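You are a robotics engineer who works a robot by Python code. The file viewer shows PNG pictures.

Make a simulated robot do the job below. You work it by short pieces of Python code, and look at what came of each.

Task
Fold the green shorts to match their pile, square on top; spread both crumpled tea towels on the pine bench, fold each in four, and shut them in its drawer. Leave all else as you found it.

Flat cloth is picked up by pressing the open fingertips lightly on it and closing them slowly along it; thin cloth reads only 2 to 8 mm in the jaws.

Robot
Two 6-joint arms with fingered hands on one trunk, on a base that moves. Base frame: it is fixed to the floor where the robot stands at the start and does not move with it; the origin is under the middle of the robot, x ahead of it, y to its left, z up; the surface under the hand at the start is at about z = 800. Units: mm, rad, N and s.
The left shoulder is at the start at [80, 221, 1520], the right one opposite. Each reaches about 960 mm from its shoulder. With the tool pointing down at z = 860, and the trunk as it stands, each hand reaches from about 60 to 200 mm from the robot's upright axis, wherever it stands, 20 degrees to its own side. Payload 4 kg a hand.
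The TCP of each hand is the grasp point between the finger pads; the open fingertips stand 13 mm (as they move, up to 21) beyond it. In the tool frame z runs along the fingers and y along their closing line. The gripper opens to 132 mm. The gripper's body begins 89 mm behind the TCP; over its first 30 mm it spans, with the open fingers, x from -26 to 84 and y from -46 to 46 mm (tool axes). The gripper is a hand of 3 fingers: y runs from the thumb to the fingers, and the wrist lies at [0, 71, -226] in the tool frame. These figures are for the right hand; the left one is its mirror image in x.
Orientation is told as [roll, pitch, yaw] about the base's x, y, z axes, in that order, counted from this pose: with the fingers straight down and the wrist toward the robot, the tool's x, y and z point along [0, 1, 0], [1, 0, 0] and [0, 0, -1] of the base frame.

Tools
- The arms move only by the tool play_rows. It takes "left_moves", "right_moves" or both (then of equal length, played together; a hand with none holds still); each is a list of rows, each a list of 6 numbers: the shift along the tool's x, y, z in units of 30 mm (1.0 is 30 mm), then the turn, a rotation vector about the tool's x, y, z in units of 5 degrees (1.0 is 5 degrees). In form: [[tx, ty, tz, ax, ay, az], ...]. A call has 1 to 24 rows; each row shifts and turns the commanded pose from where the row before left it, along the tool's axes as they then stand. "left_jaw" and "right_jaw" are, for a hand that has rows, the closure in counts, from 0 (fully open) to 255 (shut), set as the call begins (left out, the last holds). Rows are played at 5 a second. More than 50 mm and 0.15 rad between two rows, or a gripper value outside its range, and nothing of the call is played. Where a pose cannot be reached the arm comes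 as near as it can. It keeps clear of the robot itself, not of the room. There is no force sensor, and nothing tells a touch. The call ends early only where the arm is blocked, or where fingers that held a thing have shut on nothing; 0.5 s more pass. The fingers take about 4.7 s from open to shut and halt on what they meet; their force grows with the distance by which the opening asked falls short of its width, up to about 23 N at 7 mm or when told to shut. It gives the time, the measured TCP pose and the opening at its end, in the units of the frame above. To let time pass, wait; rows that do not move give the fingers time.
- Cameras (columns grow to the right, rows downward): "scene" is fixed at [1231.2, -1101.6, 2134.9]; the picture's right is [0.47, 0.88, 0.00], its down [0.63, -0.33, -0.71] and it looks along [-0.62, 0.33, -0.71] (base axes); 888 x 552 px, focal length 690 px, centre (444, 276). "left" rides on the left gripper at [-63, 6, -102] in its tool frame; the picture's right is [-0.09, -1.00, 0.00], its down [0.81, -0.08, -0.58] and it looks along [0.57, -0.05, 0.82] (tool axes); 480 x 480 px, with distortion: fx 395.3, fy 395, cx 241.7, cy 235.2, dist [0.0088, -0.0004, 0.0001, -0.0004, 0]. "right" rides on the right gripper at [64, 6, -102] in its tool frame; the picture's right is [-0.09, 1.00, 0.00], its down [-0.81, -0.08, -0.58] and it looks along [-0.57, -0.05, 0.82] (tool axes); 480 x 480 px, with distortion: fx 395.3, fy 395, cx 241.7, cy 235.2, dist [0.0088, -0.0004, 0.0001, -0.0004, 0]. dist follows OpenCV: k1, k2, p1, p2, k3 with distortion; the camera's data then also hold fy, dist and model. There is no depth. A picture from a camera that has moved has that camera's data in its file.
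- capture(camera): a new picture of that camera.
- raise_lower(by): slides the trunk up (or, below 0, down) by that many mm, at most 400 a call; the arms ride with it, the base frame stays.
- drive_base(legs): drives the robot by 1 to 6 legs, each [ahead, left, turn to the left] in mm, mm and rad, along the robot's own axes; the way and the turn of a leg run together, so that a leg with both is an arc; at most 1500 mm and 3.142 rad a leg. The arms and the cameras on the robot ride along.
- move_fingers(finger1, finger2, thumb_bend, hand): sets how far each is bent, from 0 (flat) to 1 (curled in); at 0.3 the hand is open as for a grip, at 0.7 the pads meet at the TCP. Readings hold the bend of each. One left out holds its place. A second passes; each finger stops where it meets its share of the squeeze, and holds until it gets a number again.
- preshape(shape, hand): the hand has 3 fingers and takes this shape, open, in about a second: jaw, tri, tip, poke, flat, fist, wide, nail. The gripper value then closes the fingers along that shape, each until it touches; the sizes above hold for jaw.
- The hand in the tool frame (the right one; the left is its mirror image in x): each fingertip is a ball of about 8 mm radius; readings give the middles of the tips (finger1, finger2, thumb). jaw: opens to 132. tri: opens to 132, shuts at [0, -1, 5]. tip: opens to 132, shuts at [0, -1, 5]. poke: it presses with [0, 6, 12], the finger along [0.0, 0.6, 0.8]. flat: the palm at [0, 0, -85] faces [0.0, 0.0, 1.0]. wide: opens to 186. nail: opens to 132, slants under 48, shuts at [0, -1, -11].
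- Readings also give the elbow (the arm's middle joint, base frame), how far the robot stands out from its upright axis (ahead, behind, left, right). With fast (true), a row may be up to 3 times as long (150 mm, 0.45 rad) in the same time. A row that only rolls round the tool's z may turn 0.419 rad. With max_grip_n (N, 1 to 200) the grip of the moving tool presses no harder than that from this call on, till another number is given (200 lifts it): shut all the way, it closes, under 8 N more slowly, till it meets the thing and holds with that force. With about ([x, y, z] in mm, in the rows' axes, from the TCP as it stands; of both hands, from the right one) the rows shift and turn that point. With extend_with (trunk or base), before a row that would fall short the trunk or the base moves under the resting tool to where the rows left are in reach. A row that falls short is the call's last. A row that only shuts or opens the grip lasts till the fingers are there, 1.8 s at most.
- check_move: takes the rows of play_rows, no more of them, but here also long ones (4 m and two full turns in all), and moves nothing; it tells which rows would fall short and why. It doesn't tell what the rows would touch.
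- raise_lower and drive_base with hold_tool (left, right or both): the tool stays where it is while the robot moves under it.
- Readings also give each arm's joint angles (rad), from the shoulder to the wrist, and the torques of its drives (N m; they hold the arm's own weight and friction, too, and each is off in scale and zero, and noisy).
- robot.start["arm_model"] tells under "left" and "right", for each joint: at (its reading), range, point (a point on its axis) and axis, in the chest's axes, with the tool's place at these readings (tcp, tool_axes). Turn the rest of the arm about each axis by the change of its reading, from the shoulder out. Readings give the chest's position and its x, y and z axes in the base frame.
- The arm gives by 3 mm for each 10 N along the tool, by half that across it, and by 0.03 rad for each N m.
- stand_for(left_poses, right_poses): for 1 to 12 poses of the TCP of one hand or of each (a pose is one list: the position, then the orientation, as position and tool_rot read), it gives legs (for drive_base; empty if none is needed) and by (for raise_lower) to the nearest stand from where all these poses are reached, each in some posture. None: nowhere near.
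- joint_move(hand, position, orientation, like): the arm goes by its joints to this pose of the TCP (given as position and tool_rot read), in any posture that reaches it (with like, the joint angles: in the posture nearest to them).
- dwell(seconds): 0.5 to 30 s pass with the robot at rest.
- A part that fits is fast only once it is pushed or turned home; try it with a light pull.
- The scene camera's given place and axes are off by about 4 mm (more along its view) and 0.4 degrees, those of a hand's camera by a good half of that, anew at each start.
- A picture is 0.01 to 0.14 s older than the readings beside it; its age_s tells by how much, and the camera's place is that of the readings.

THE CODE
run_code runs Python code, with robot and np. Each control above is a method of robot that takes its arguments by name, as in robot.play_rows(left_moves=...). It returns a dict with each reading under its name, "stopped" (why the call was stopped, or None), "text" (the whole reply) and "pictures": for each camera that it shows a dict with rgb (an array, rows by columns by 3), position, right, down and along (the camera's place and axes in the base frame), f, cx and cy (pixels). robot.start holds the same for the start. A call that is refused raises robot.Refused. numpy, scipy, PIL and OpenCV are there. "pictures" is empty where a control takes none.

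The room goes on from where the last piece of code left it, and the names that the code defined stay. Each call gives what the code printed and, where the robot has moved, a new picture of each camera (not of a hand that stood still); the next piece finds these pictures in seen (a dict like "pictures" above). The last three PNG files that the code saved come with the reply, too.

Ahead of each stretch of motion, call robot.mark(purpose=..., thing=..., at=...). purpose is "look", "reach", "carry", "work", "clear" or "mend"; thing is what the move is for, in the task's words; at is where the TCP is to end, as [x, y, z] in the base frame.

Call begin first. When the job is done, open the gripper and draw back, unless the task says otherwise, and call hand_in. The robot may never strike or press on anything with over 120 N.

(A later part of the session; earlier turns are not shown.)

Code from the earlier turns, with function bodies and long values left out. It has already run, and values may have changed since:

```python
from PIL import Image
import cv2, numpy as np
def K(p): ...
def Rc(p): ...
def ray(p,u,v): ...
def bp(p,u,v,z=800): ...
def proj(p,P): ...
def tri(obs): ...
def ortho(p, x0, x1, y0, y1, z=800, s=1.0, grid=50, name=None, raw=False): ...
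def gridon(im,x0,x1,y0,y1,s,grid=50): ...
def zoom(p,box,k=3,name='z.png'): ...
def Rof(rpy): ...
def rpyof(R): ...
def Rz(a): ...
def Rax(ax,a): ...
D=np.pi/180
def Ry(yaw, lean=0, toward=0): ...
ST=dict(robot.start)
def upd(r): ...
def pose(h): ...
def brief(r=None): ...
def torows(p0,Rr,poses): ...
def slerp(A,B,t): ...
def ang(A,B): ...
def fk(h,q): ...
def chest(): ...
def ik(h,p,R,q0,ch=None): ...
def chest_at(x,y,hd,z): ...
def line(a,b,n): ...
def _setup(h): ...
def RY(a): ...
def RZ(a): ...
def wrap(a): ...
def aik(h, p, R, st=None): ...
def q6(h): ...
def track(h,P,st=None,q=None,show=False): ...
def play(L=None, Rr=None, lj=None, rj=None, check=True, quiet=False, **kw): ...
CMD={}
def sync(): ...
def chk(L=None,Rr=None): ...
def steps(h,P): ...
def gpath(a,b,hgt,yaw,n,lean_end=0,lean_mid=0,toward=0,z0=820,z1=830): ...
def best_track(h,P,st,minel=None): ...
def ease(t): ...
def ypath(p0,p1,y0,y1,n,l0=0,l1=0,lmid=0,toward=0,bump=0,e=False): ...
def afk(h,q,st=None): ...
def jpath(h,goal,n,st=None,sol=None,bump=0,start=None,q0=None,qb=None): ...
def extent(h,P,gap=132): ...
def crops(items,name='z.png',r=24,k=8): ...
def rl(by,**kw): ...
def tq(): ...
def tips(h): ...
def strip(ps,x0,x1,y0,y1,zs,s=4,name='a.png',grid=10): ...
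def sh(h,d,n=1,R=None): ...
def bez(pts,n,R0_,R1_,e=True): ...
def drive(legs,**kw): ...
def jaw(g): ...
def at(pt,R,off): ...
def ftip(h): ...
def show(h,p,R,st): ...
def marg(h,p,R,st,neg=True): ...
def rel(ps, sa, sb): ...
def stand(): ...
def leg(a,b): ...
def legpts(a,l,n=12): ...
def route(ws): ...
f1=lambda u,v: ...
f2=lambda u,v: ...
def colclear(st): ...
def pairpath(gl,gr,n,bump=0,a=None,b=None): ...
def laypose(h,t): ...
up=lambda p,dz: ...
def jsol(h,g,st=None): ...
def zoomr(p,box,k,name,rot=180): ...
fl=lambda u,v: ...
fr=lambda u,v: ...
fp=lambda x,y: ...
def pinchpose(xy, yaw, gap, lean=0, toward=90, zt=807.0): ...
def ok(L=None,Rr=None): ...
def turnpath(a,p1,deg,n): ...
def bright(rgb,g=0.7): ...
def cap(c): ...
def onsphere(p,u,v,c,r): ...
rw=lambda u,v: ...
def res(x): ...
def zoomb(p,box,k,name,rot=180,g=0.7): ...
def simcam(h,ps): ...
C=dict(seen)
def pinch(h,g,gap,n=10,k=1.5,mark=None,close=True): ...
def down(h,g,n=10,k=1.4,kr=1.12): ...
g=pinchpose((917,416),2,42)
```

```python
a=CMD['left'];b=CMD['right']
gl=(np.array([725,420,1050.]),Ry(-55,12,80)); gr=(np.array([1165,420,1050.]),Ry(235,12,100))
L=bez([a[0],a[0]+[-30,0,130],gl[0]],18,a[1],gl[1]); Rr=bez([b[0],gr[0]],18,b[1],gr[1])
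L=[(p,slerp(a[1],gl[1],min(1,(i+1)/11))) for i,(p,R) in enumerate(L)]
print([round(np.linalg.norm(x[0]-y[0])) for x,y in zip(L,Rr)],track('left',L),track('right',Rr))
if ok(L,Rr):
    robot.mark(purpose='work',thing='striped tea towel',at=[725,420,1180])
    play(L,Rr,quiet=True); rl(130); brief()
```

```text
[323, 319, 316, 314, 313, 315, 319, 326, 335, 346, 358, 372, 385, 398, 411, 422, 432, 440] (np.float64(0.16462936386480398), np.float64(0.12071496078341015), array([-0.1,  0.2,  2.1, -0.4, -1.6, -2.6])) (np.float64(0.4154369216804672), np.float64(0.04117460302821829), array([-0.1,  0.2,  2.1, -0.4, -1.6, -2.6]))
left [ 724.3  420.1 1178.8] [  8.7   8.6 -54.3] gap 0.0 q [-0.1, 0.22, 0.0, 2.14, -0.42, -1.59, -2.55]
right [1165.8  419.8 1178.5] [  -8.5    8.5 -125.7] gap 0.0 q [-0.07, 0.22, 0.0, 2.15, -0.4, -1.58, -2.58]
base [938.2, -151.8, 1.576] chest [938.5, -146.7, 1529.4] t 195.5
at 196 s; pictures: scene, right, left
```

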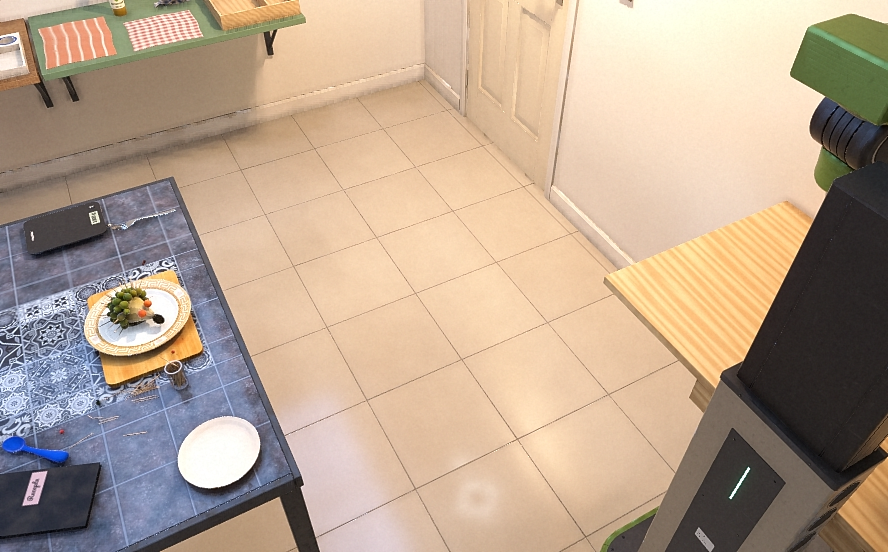

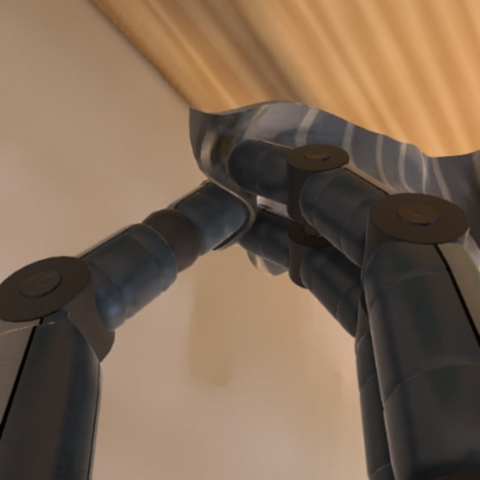

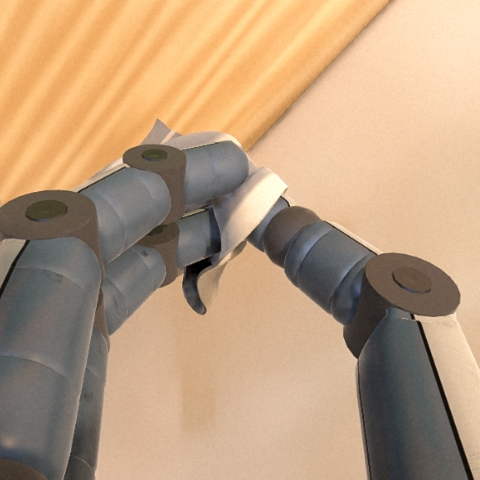

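```python
a=CMD['left'];b=CMD['right']
gl=(np.array([718,280,1000.]),Ry(-45,15,85)); gr=(np.array([1172,280,1000.]),Ry(225,15,95))
L=bez([a[0],gl[0]],12,a[1],gl[1]); Rr=bez([b[0],gr[0]],12,b[1],gr[1]); print(track('left',L),track('right',Rr))
if ok(L,Rr):
    robot.mark(purpose='work',thing='striped tea towel',at=[718,10,850])
    play(L,Rr,quiet=True); drive([[-150,0,0]])
    a=CMD['left'];b=CMD['right']
    L=bez([a[0],a[0]+[0,-110,-140]],10,a[1],Ry(-35,15,85)); Rr=bez([b[0],b[0]+[0,-110,-140]],10,b[1],Ry(215,15,95)); print(track('left',L),track('right',Rr))
    if ok(L,Rr): play(L,Rr)
```

```text
(np.float64(0.36241697811733653), np.float64(0.06445226937686555), array([-0.2, -0.4,  2.2, -0.6, -1.2, -2. ])) (np.float64(0.35610899733265766), np.float64(0.06485444647293903), array([-0.1, -0.4,  2.2, -0.6, -1.1, -2.1]))
left [717.8 135.5 998.1] [ 11.5   9.4 -44.3] gap 0.0 q [-0.18, -0.35, 0.0, 2.16, -0.63, -1.17, -2.05]
right [1172.6  135.   998.4] [ -11.3    9.5 -135.8] gap 0.0 q [-0.13, -0.36, 0.0, 2.16, -0.61, -1.14, -2.09]
base [940.7, -297.2, 1.576] chest [938.7, -291.5, 1529.3] t 202.8
(np.float64(0.4264579691264143), np.float64(0.08277084404959933), array([-0.4, -0.6,  1.9, -0.9, -1. , -1.4])) (np.float64(0.41916870279261476), np.float64(0.08119377295614738), array([-0.3, -0.6,  1.9, -0.9, -1. , -1.4]))
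left [717.7  21.4 859.4] [ 13.3   7.4 -34.4] gap 0.0 q [-0.35, -0.57, 0.0, 1.88, -0.89, -1.03, -1.38]
right [1172.6   21.6  859.6] [ -13.2    7.6 -145.9] gap 0.0 q [-0.27, -0.58, 0.0, 1.88, -0.88, -0.98, -1.43]
base [940.7, -297.2, 1.576] chest [938.6, -298.2, 1529.3] t 205.8
left err [-0.1 -4.1  1.3] ang 0.006
right err [ 0.  -3.4  1.2] ang 0.004
at 206 s; pictures: scene, right, left
```

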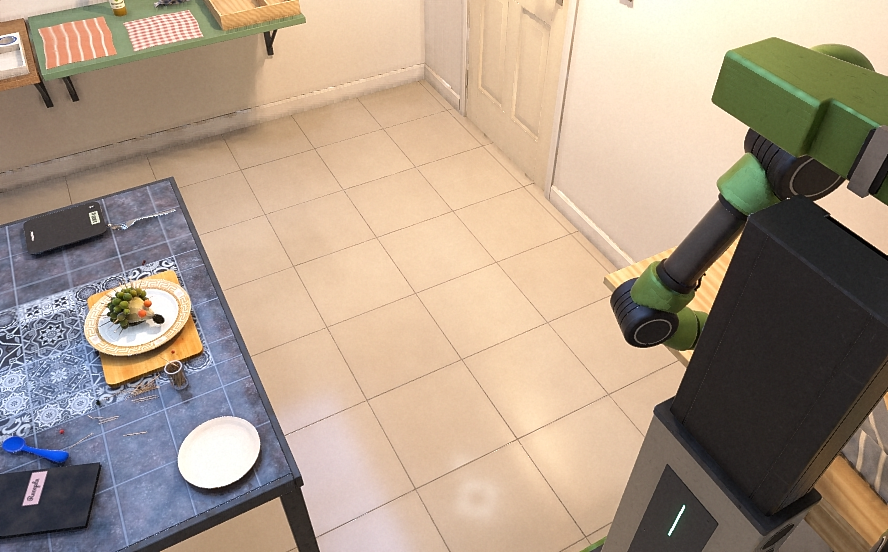

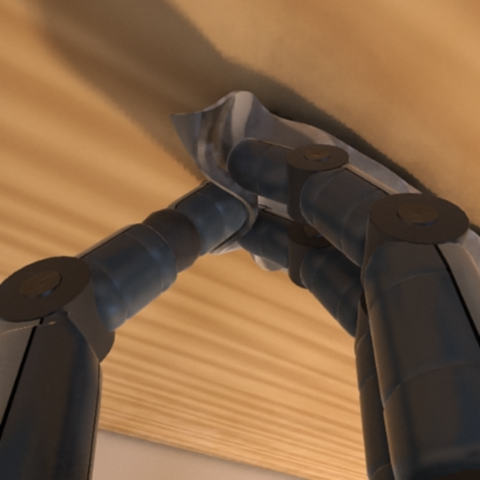

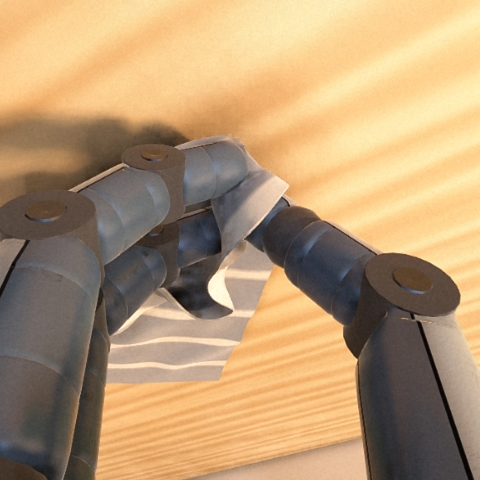

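```python
C=dict(seen); print('corner C',bp(C['left'],220,380,801),bp(C['left'],110,382,801),bp(C['left'],270,272,803))
robot.mark(purpose='clear',thing='striped tea towel',at=[1190,20,900])
b=CMD['right']; play(None,sh('right',[12,0,-8],7),rj=jaw(50),quiet=True)
b=CMD['right']; gr=(np.array([960,190,1010.]),Ry(235,0,0))
Rr=bez([b[0],b[0]+[10,0,150],gr[0]],16,b[1],gr[1]); print(track('right',Rr))
if ok(None,Rr):
    robot.mark(purpose='reach',thing='striped tea towel',at=[840,310,815]); play(None,Rr)
```

```text
corner C [866.5 260.2 801. ] [938.8 194.4 801. ] [751.3 130.6 803. ]
(np.float64(0.4098233297194249), np.float64(0.09177601463978413), array([-0.6,  0.1,  1.8, -0.6, -1.6, -2.1]))
left [717.2  22.3 859. ] [ 13.3   7.3 -34.4] gap 0.0 q [-0.35, -0.57, 0.0, 1.88, -0.88, -1.04, -1.38]
right [ 959.9  187.2 1012.1] [  -0.3    0.3 -125.1] gap 50.5 q [-0.6, 0.12, 0.0, 1.78, -0.65, -1.61, -2.05]
base [940.7, -297.2, 1.576] chest [937.7, -296.6, 1529.3] t 212.5
right err [-0.1 -2.8  2.1] ang 0.007
at 212 s; pictures: scene, right
```

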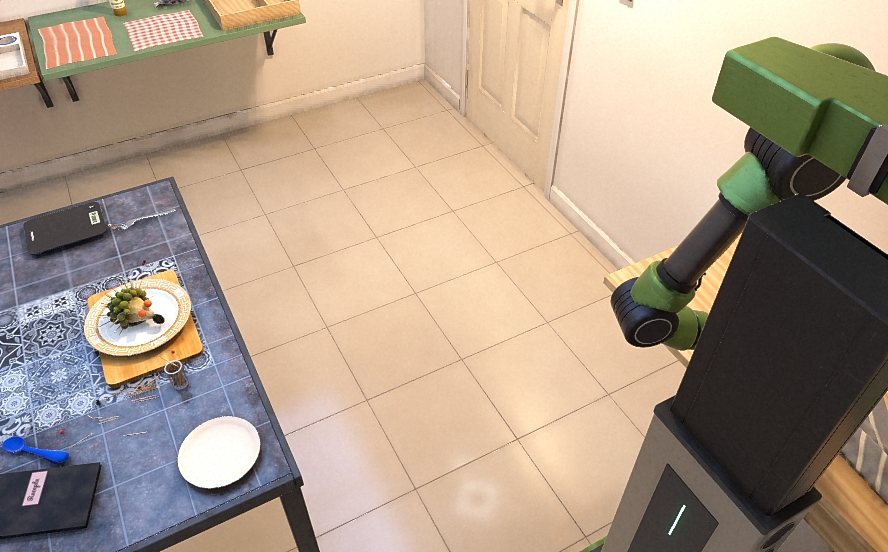

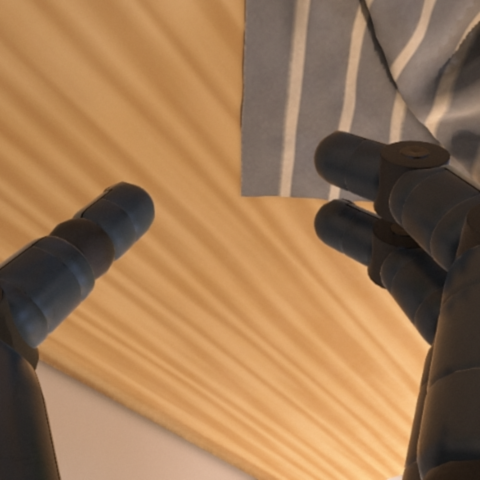

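```python
C=dict(seen); p=C['right']; c=bp(p,242,195,801); e1=bp(p,325,198,801)-c; e2=bp(p,245,20,801)-c
e1/=np.linalg.norm(e1); e2/=np.linalg.norm(e2); print(c,np.degrees(np.arctan2(e1[1],e1[0])),np.degrees(np.arctan2(e2[1],e2[0])))
print('pitch',np.linalg.norm(bp(p,285,196,801)-bp(p,333,198,801)),np.linalg.norm(bp(p,285,196,801)-c))
bis=(e1+e2)/np.linalg.norm(e1+e2); yaw=268; u=np.array([np.cos(yaw*D),np.sin(yaw*D),0])
th=c+bis*13; g=pinchpose((th+u*28)[:2],yaw,40); print(g[0],show('right',*g,stand()))
robot.mark(purpose='reach',thing='striped tea towel',at=g[0].tolist())
pinch('right',g,40,12)
```

```text
[873.6 260.8 801. ] -132.535232079766 -41.11562760693222
pitch 43.68503345450429 38.90583251100231
[873.4 219.4 811.7] [([-0.7, 0.3, 0.9, -0.6, -0.8, -2.1], 0.42), ([-0.7, 0.3, 0.9, 2.5, 0.8, 1.0], 0.34)]
(np.float64(0.4187844451487513), np.float64(0.12242689758184255), array([-0.7,  0.3,  0.9, -0.6, -0.8, -2.1])) (np.float64(30.10339123174945), np.float64(0.053768446394482826))
touch err [-0.8 -2.3  3.1]
left [717.2  21.9 859.2] [ 13.3   7.3 -34.4] gap 0.0 q [-0.35, -0.57, 0.0, 1.88, -0.89, -1.03, -1.38]
right [872.9 216.5 816. ] [  0.1  -0.6 -92.2] gap 0.0 q [-0.67, 0.31, 0.0, 0.94, -0.61, -0.8, -2.1]
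base [940.7, -297.2, 1.576] chest [937.6, -297.5, 1529.4] t 218.2
right err [-0.5 -2.9  4.8] ang 0.005
[[12.8, 7.1, 5.5], [-12.1, 9.2, 6.7], [-0.2, -8.8, 5.2]]
at 218 s; pictures: scene, right
```

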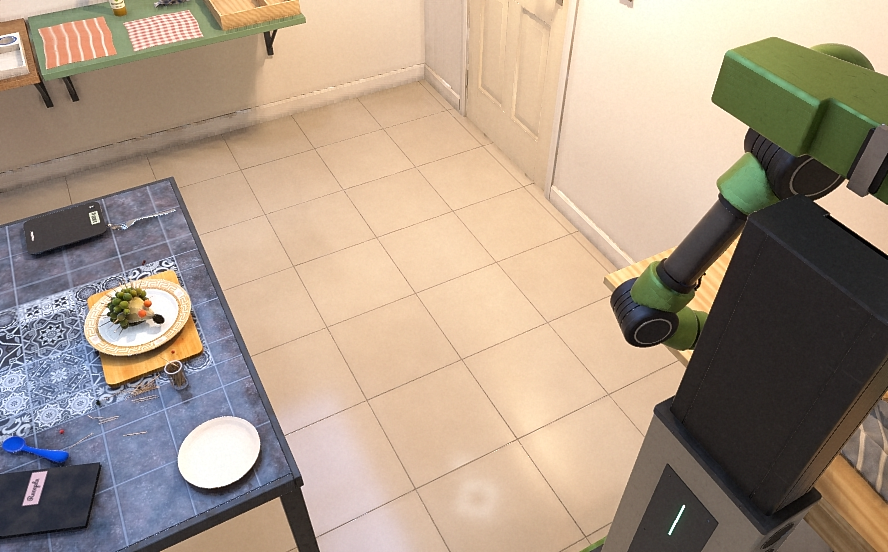

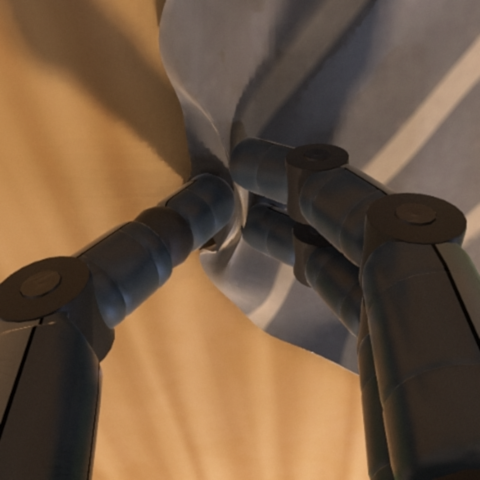

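```python
a=CMD['left'];b=CMD['right']
gl=(np.array([818,255,1270.]),Ry(-38,30,90)); gr=(np.array([1058,255,1270.]),Ry(218,30,90))
L,Rr=pairpath(gl,gr,24)
n=24
for i in range(n):   # rise first
    t=(i+1)/n; s=0.25*t+0.75*(0.5-0.5*np.cos(np.pi*t)); dz=60*np.sin(np.pi*t)
    L[i]=(L[i][0]+[0,0,dz],L[i][1]); Rr[i]=(Rr[i][0]+[0,0,dz],Rr[i][1])
print([round(np.linalg.norm(x[0]-y[0])) for x,y in zip(L,Rr)],track('left',L),track('right',Rr))
if ok(L,Rr):
    robot.mark(purpose='carry',thing='striped tea towel',at=gr[0].tolist())
    play(L,Rr)
```

```text
[253, 252, 252, 251, 251, 250, 249, 249, 248, 247, 246, 245, 245, 244, 243, 243, 242, 242, 241, 241, 241, 240, 240, 240] (np.float64(0.13902586817913898), np.float64(0.07235315892190687), array([-0.5,  0.3,  2.3, -0.9, -1.7, -2.2])) (np.float64(0.2821164276109114), np.float64(0.10286987714431639), array([-0.4,  0.3,  2.3, -0.9, -1.7, -2.2]))
left [ 817.9  250.3 1272.3] [ 24.7  18.  -34.3] gap 0.0 q [-0.46, 0.27, 0.0, 2.31, -0.9, -1.73, -2.18]
right [1058.7  249.8 1272.2] [ -24.8   18.  -146.3] gap 0.0 q [-0.46, 0.26, 0.0, 2.31, -0.91, -1.74, -2.18]
base [940.7, -297.2, 1.576] chest [938.7, -294.9, 1529.3] t 224.2
left err [-0.1 -4.7  2.3] ang 0.007
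right err [ 0.7 -5.2  2.2] ang 0.007
at 224 s; pictures: scene, right, left
```

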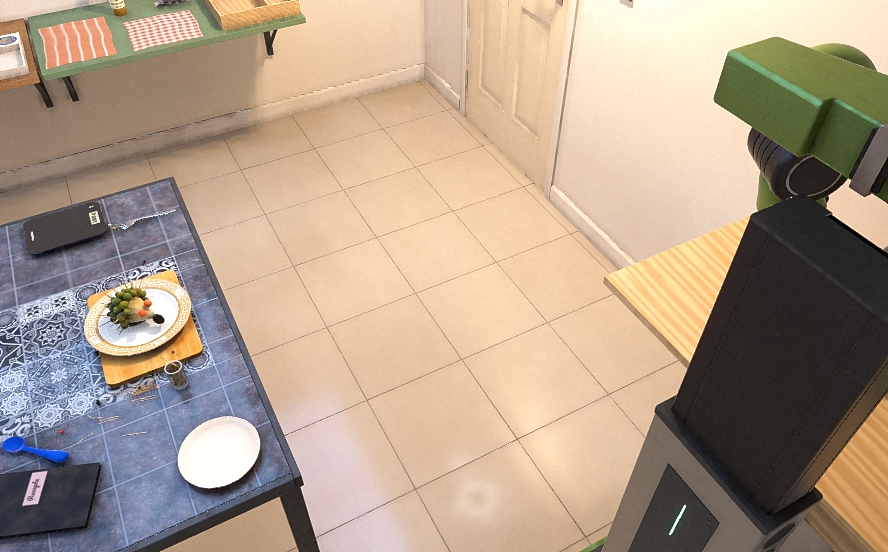

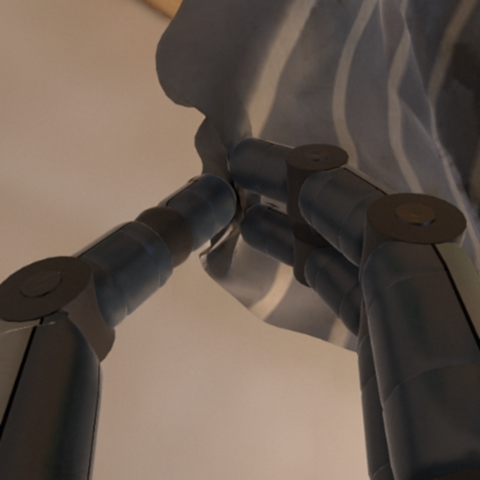

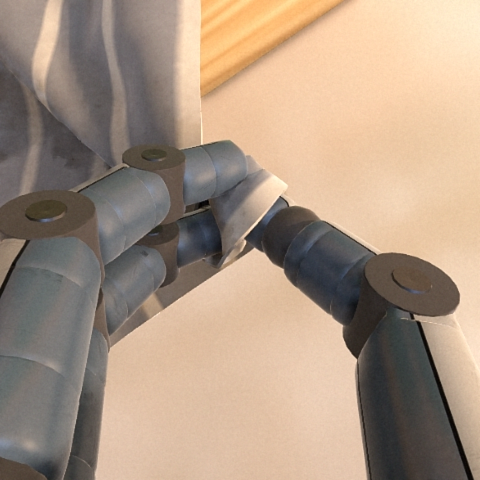

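```python
robot.mark(purpose='carry',thing='striped tea towel',at=[695,-125,1270])
drive(route([(575,-670,90)]))
```

```text
[-371.6  364.2   -0. ] clear 145 ymin -670
left [ 454.5 -116.4 1271.8] [ 24.6  18.  -34.3] gap 0.0 q [-0.46, 0.27, 0.0, 2.31, -0.9, -1.73, -2.18]
right [ 695.4 -116.7 1271.6] [ -24.8   17.9 -146.3] gap 0.0 q [-0.46, 0.27, 0.0, 2.31, -0.91, -1.74, -2.18]
base [570.8, -666.3, 1.572] chest [575.4, -661.9, 1529.3] t 227.7
at 228 s; pictures: scene, right, left
```

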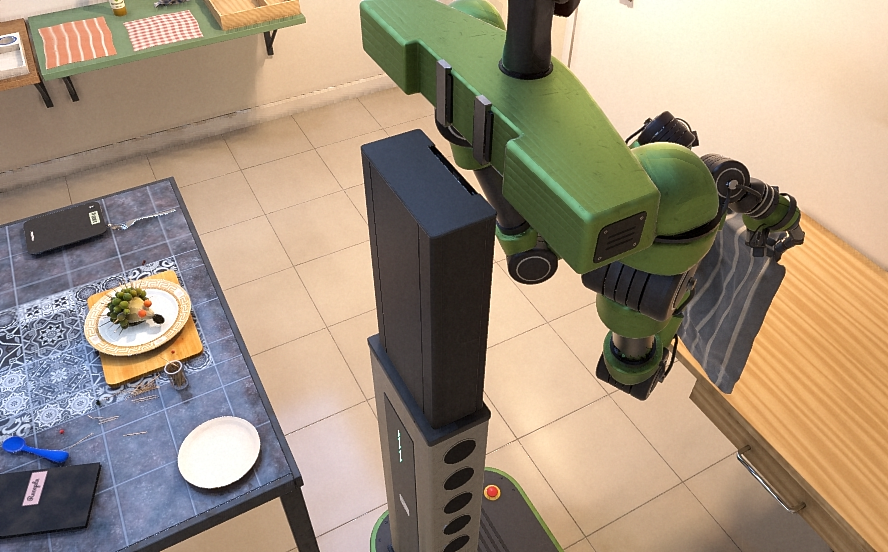

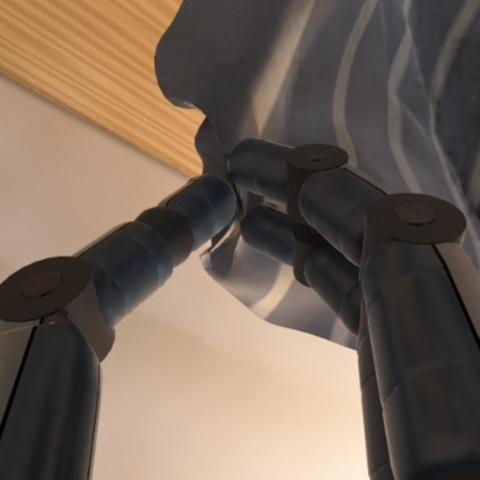

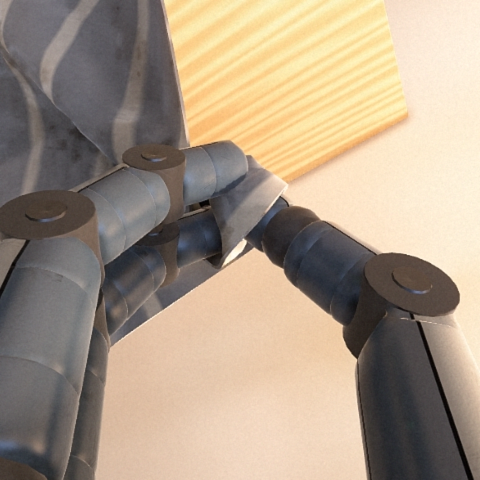

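```python
C=dict(seen); zoomb(C['scene'],(660,190,820,410),5,'a.png',rot=0,g=0.65)
def plane_view(p,o,ex,ey,w,h,s=2,name=None,g=0.7):
    xs=np.arange(0,w,1/s);ys=np.arange(0,h,1/s);X,Y=np.meshgrid(xs,ys)
    P=np.array(o,float)+X.ravel()[:,None]*np.array(ex)+Y.ravel()[:,None]*np.array(ey)
    uv=proj(p,P).reshape(X.shape+(2,)).astype(np.float32)
    im=bright(cv2.remap(np.ascontiguousarray(p['rgb']),uv[...,0],uv[...,1],cv2.INTER_CUBIC),g)
    if name: Image.fromarray(im).save(name)
    return im
plane_view(C['scene'],[350,-125,1330],[1,0,0],[0,0,-1],450,600,1.6,'b.png');
```

```text
at 228 s; pictures: a.png, b.png
```

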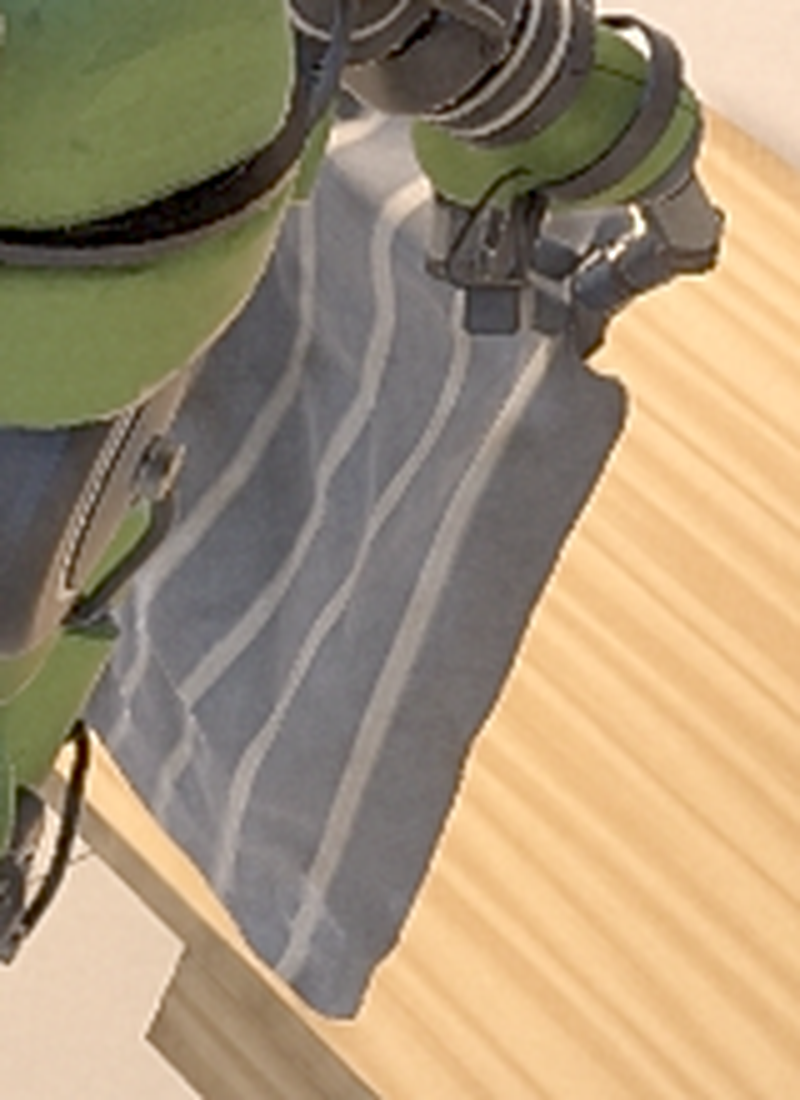

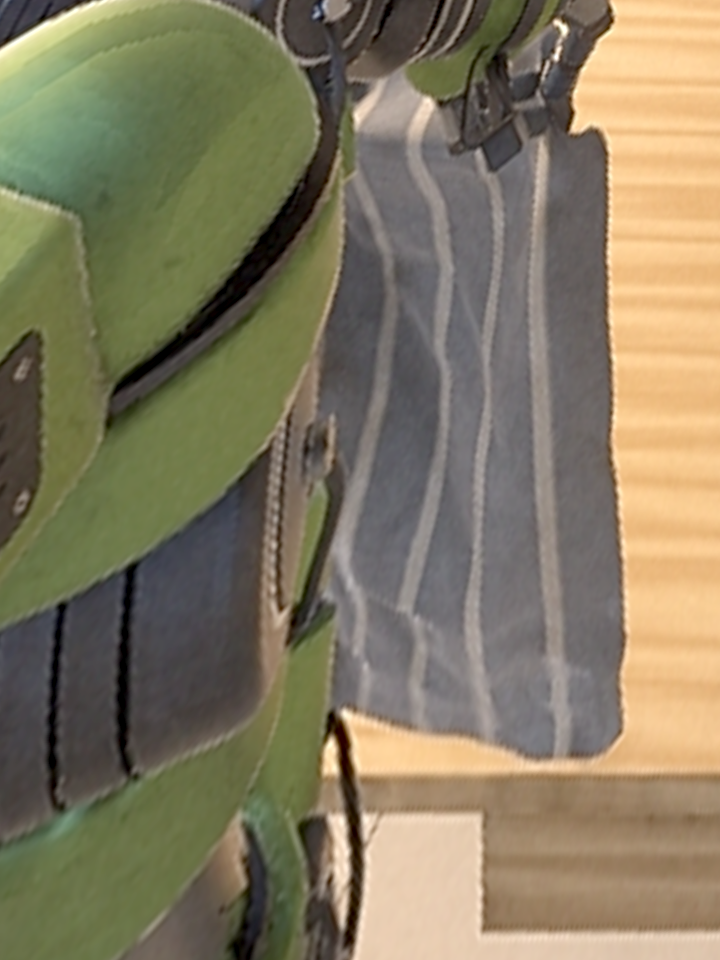

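```python
upd(robot.dwell(seconds=0.5)) if False else None
a=CMD['left'];b=CMD['right']
L=bez([a[0],a[0]+[-2,-45,-10],a[0]+[-4,-45,-175]],11,a[1],Ry(-40,12,90)); Rr=bez([b[0],b[0]+[2,-45,-10],b[0]+[4,-45,-175]],11,b[1],Ry(220,12,90)); print(track('left',L),track('right',Rr))
if ok(L,Rr):
    robot.mark(purpose='work',thing='striped tea towel',at=[700,260,945])
    play(L,Rr,quiet=True); rl(-150); drive(route([(575,-250,90)]))
```

```text
(np.float64(0.23320462769110484), np.float64(0.03703926668561586), array([-0.4,  0. ,  2.1, -0.8, -1.7, -2. ])) (np.float64(0.22898251949221726), np.float64(0.0369420813850212), array([-0.4,  0. ,  2.1, -0.8, -1.7, -2. ]))
[417.6  -2.3  -0. ] clear 182 ymin -633
left [451.7 248.7 948.3] [  9.5   7.7 -39.3] gap 0.0 q [-0.43, 0.04, 0.0, 2.1, -0.76, -1.67, -2.04]
right [700.9 247.3 948.8] [  -9.4    7.8 -140.9] gap 0.0 q [-0.43, 0.04, 0.0, 2.1, -0.76, -1.67, -2.05]
base [576.2, -253.6, 1.577] chest [575.2, -253.4, 1379.0] t 238.8
at 239 s; pictures: scene, right, left
```

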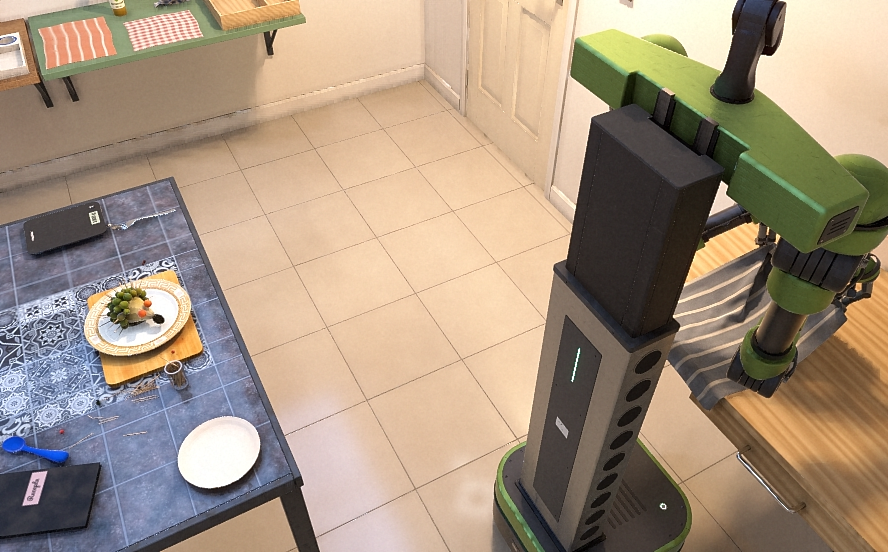

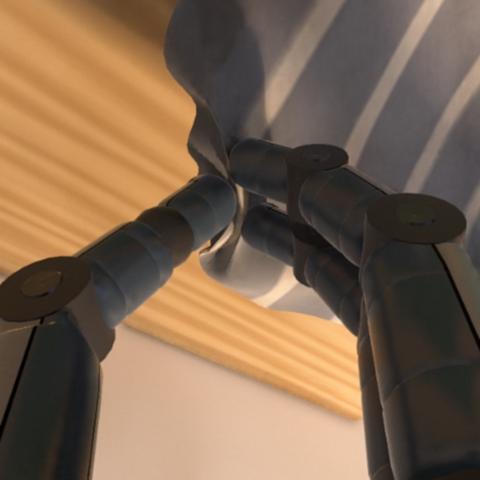

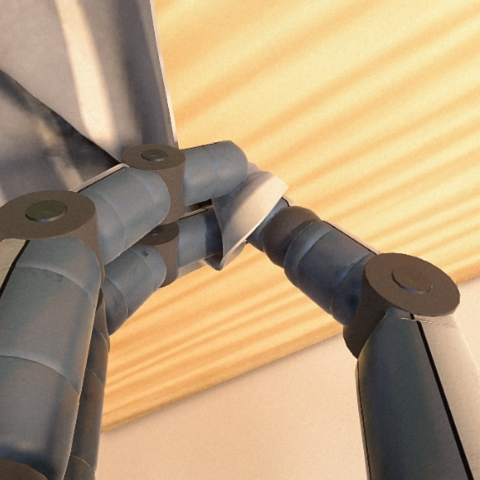

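```python
a=CMD['left'];b=CMD['right']
L=bez([a[0],[450,380,900],[450,445,826]],13,a[1],Ry(-42,0,90)); Rr=bez([b[0],[702,380,900],[702,445,826]],13,b[1],Ry(222,0,90)); print(track('left',L),track('right',Rr))
def letgo(h,gap=50,n=9,adv=8,dz=0,fy0=None):
    R=CMD[h][1]; fy0=np.mean([t[1] for t in ST[h+'_fingertips'][:2]]) if fy0 is None else fy0
    f0=CMD[h][0]+R@np.array([0,fy0,5]); o=-R[:,1]*[1,1,0]; o/=np.linalg.norm(o); fy1=gap/2+7.5
    return [at(f0+o*adv*(i+1)/n+[0,0,dz*(i+1)/n],R,[0,fy0+(fy1-fy0)*min(1,(i+1)/n*1.1),5]) for i in range(n)]
if ok(L,Rr):
    robot.mark(purpose='work',thing='striped tea towel',at=[702,445,826])
    play(L,Rr,quiet=True)
    L=letgo('left');Rr=letgo('right')
    if ok(L,Rr): play(L,Rr,lj=jaw(50),rj=jaw(50))
```

```text
(np.float64(0.3467426489476988), np.float64(0.1150590101891269), array([-0.3,  0.6,  0.9, -0.6, -1.2, -1.9])) (np.float64(0.3445464498592983), np.float64(0.11540133828631016), array([-0.3,  0.6,  0.9, -0.6, -1.2, -1.9]))
left [425.1 468.5 824.6] [ -0.2   0.  -42.1] gap 49.7 q [-0.21, 0.68, 0.0, 0.83, -0.64, -1.19, -1.95]
right [726.4 468.3 824.6] [   0.1    0.1 -138. ] gap 50.5 q [-0.21, 0.68, 0.0, 0.84, -0.64, -1.19, -1.95]
base [576.3, -253.3, 1.577] chest [575.2, -248.5, 1379.1] t 246.2
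left err [ 0.1  1.  -1.4] ang 0.004
right err [ 0.4  1.7 -1.4] ang 0.003
at 246 s; pictures: scene, right, left
```

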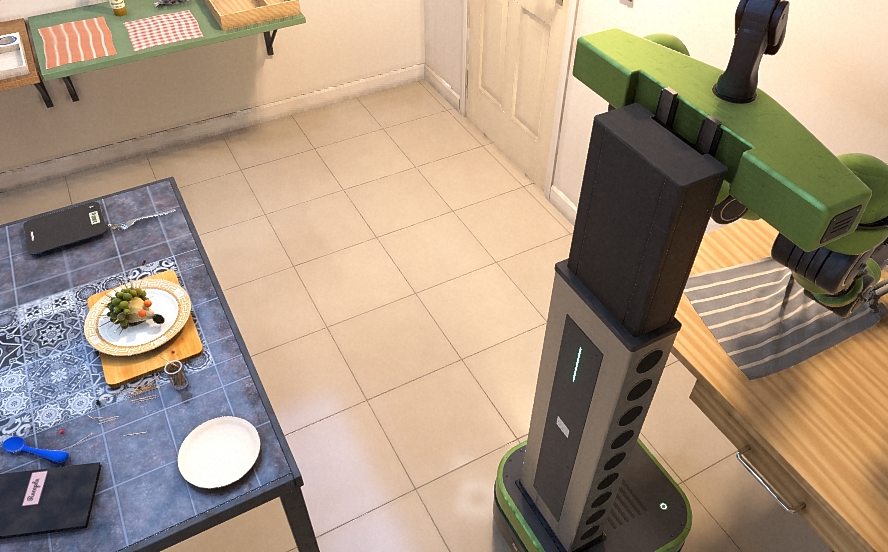

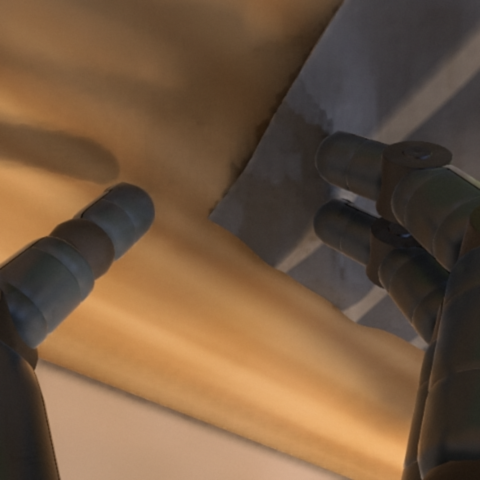

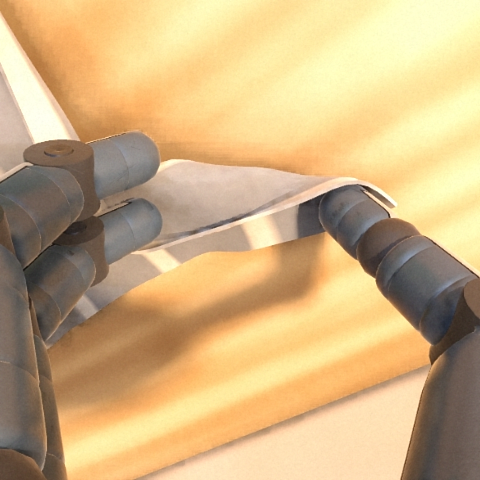

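```python
a=CMD['left'];b=CMD['right']
L=bez([a[0],a[0]+[-22,20,-4],a[0]+[-34,28,6]],10,a[1],a[1]); Rr=bez([b[0],b[0]+[0,0,100],[770,330,1020]],10,b[1],Ry(245,0,0)); print(track('left',L),track('right',Rr))
if ok(L,Rr):
    robot.mark(purpose='clear',thing='striped tea towel',at=L[-1][0].tolist()); play(L,Rr,rj=jaw(90))
```

```text
(np.float64(0.17277583883736156), np.float64(0.026202946323409693), array([-0.1,  0.8,  0.7, -0.6, -1.1, -2. ])) (np.float64(0.2654211362559131), np.float64(0.1470416219725792), array([-0.1,  0.4,  2. , -0.4, -1.7, -2.7]))
left [391.1 497.7 830.8] [ -0.2   0.  -42.1] gap 50.2 q [-0.14, 0.79, 0.0, 0.65, -0.65, -1.09, -1.96]
right [ 770.7  331.7 1019.3] [  -0.1   -0.3 -115. ] gap 88.8 q [-0.12, 0.36, 0.0, 1.97, -0.35, -1.7, -2.74]
base [576.2, -253.3, 1.577] chest [575.3, -248.9, 1379.1] t 248.9
left err [ 0.1  2.2 -1.2] ang 0.004
right err [ 0.7  1.7 -0.7] ang 0.005
at 249 s; pictures: scene, right, left
```

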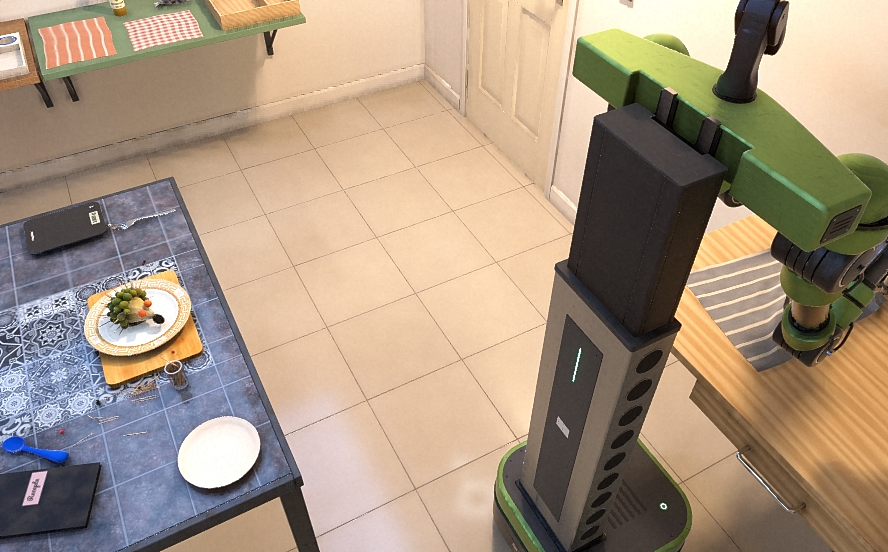

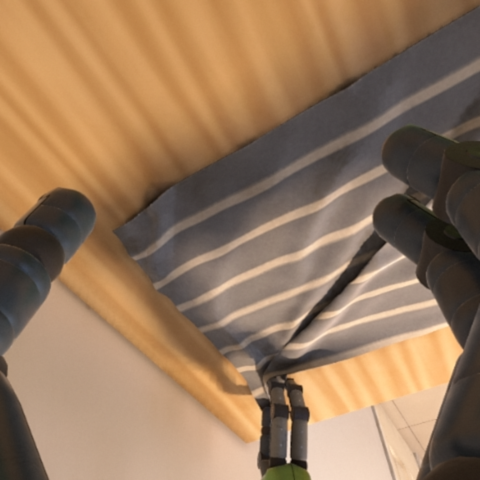

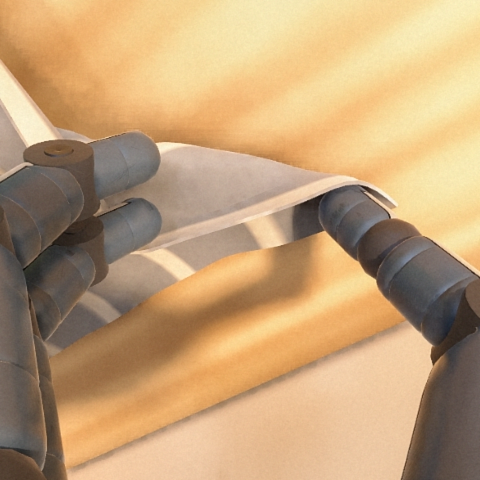

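```python
sync(); print(tips('left'),ST['left_bend'])
a=CMD['left']; FO=[0,32.5,5]; f0=a[0]+a[1]@np.array(FO); Rg=Ry(-42,14,138)
L=[at(f0+np.array([8,-8,808.5-f0[2]])*ease((i+1)/5),slerp(a[1],Rg,(i+1)/5),FO) for i in range(5)]
print(L[-1][0]+L[-1][1]@np.array([0,-33,4]),track('left',L))
if ok(L):
    robot.mark(purpose='mend',thing='striped tea towel',at=L[-1][0].tolist())
    play(L,quiet=True); r=upd(robot.move_fingers(thumb_bend=0.27,hand='left')); brief(r); print(tips('left'),ST['left_bend'])
    Image.fromarray(bright(cap('right')['rgb'])).save('a.png')
```

```text
[[408.1 466.  825.8]
 [423.4 484.4 825.6]
 [366.3 520.2 826.5]] [0.55, 0.55, 0.55]
[376.1 510.3 825.3] (np.float64(0.1831077321612554), np.float64(0.058594135510935175), array([-0.2,  0.7,  0.8, -0.9, -1.1, -1.8]))
left [401.5 487.1 822.7] [  0.4  13.9 -41.9] gap 96.4 q [-0.23, 0.64, 0.0, 0.82, -0.92, -1.1, -1.78]
right [ 770.7  331.6 1019.5] [  -0.1   -0.3 -115. ] gap 88.8 q [-0.12, 0.36, 0.0, 1.97, -0.35, -1.7, -2.74]
base [576.3, -253.3, 1.577] chest [575.5, -249.7, 1379.0] t 252.0
[[417.  457.  809.6]
 [433.  476.1 809.6]
 [345.6 538.2 838.1]] [0.55, 0.56, 0.29]
at 252 s; pictures: scene, left, a.png
```

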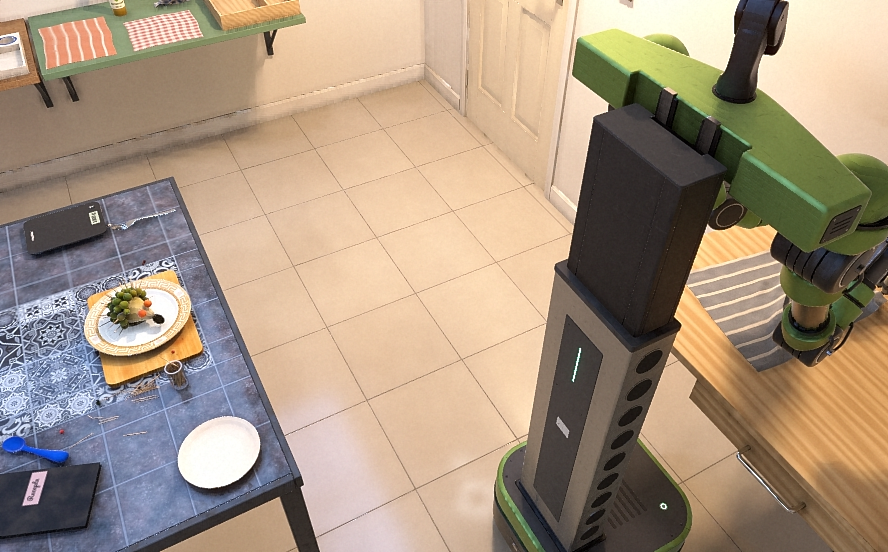

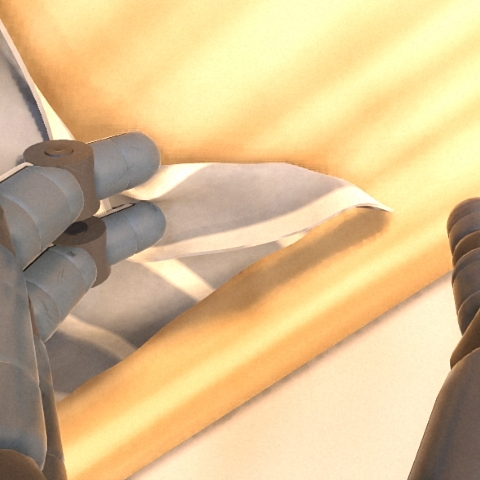

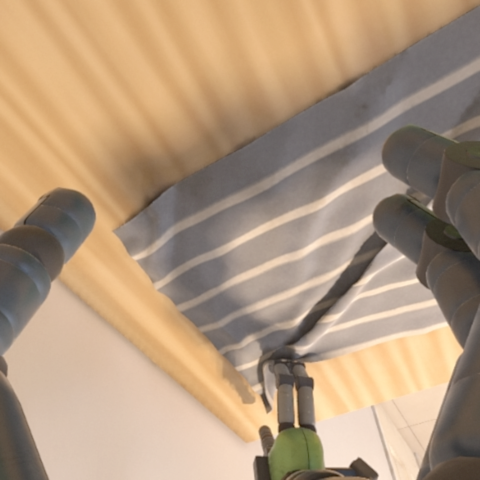

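```python
a=CMD['left']; gl=(np.array([400,350,990.]),Ry(-40,0,0))
L=bez([a[0],a[0]+[0,0,90],gl[0]],10,a[1],gl[1]); print(track('left',L))
if ok(L):
    robot.mark(purpose='clear',thing='striped tea towel',at=gl[0].tolist()); play(L,lj=jaw(110))
    C={'left':cap('left'),'right':cap('right'),'scene':cap('scene')}
    Image.fromarray(np.hstack([ortho(C[k],320,800,-30,570,803,1.1) for k in C])).save('a.png')
```

```text
(np.float64(0.2451829487034567), np.float64(0.13462644214277386), array([-0.2,  0.4,  1.8, -0.6, -1.8, -2.3]))
left [400.  348.6 990.2] [  0.1   0.  -39.9] gap 110.4 q [-0.21, 0.4, 0.0, 1.78, -0.62, -1.77, -2.32]
right [ 770.5  331.8 1019.5] [  -0.1   -0.3 -115. ] gap 88.8 q [-0.12, 0.36, 0.0, 1.96, -0.35, -1.7, -2.74]
base [576.2, -253.3, 1.577] chest [575.3, -249.8, 1379.0] t 254.5
left err [ 0.  -1.4  0.2] ang 0.003
at 254 s; pictures: scene, left, a.png
```

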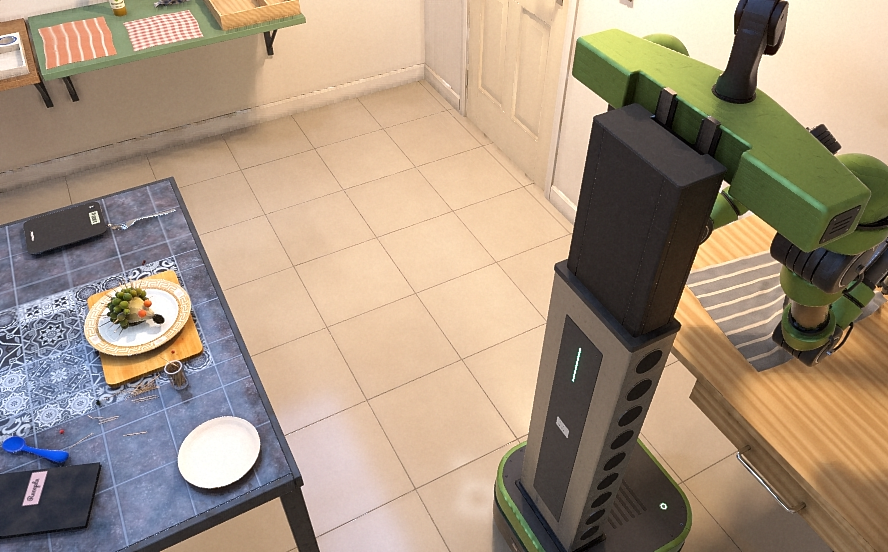

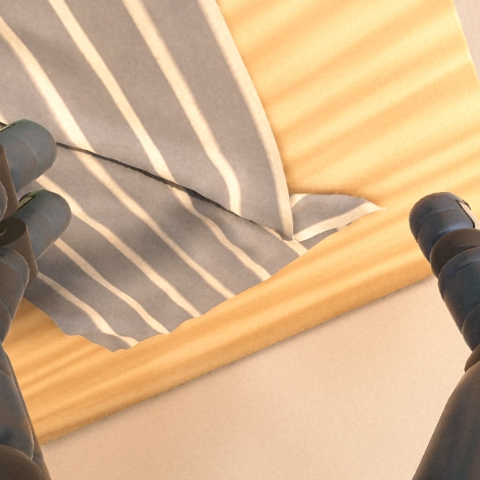

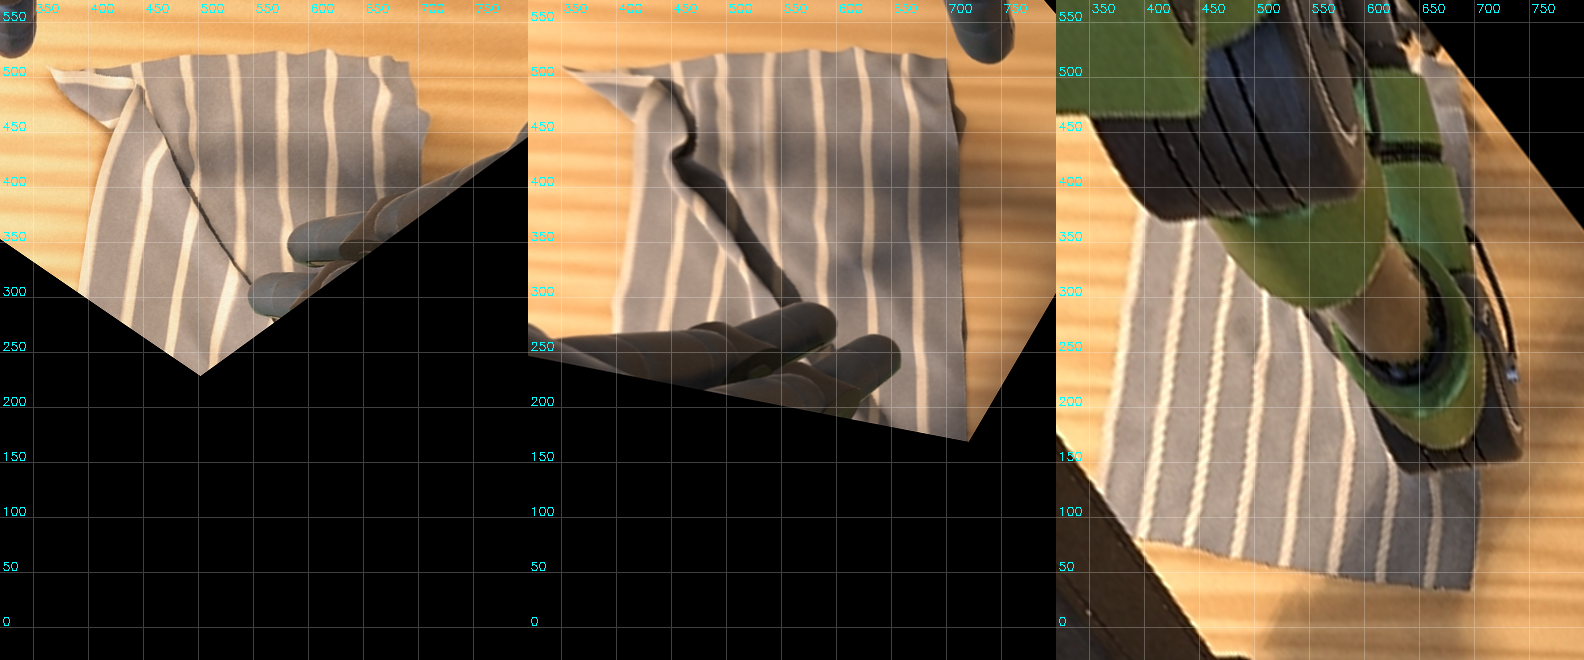

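```python
zoomb(C['left'],(200,140,400,300),6,'a.png',g=1.3); zoomb(C['right'],(210,290,350,430),7,'b.png',g=0.8)
print(tri([(C['left'],293,238),(C['right'],262,358)]),tri([(C['left'],384,208),(C['right'],269,412)]))
```

```text
(array([444.2, 492.6, 796.3]), [4.149276739035843, 2.990318010551136]) (array([362.8, 516.2, 810.1]), [11.640232677487967, 7.381040745231581])
at 254 s; pictures: a.png, b.png
```

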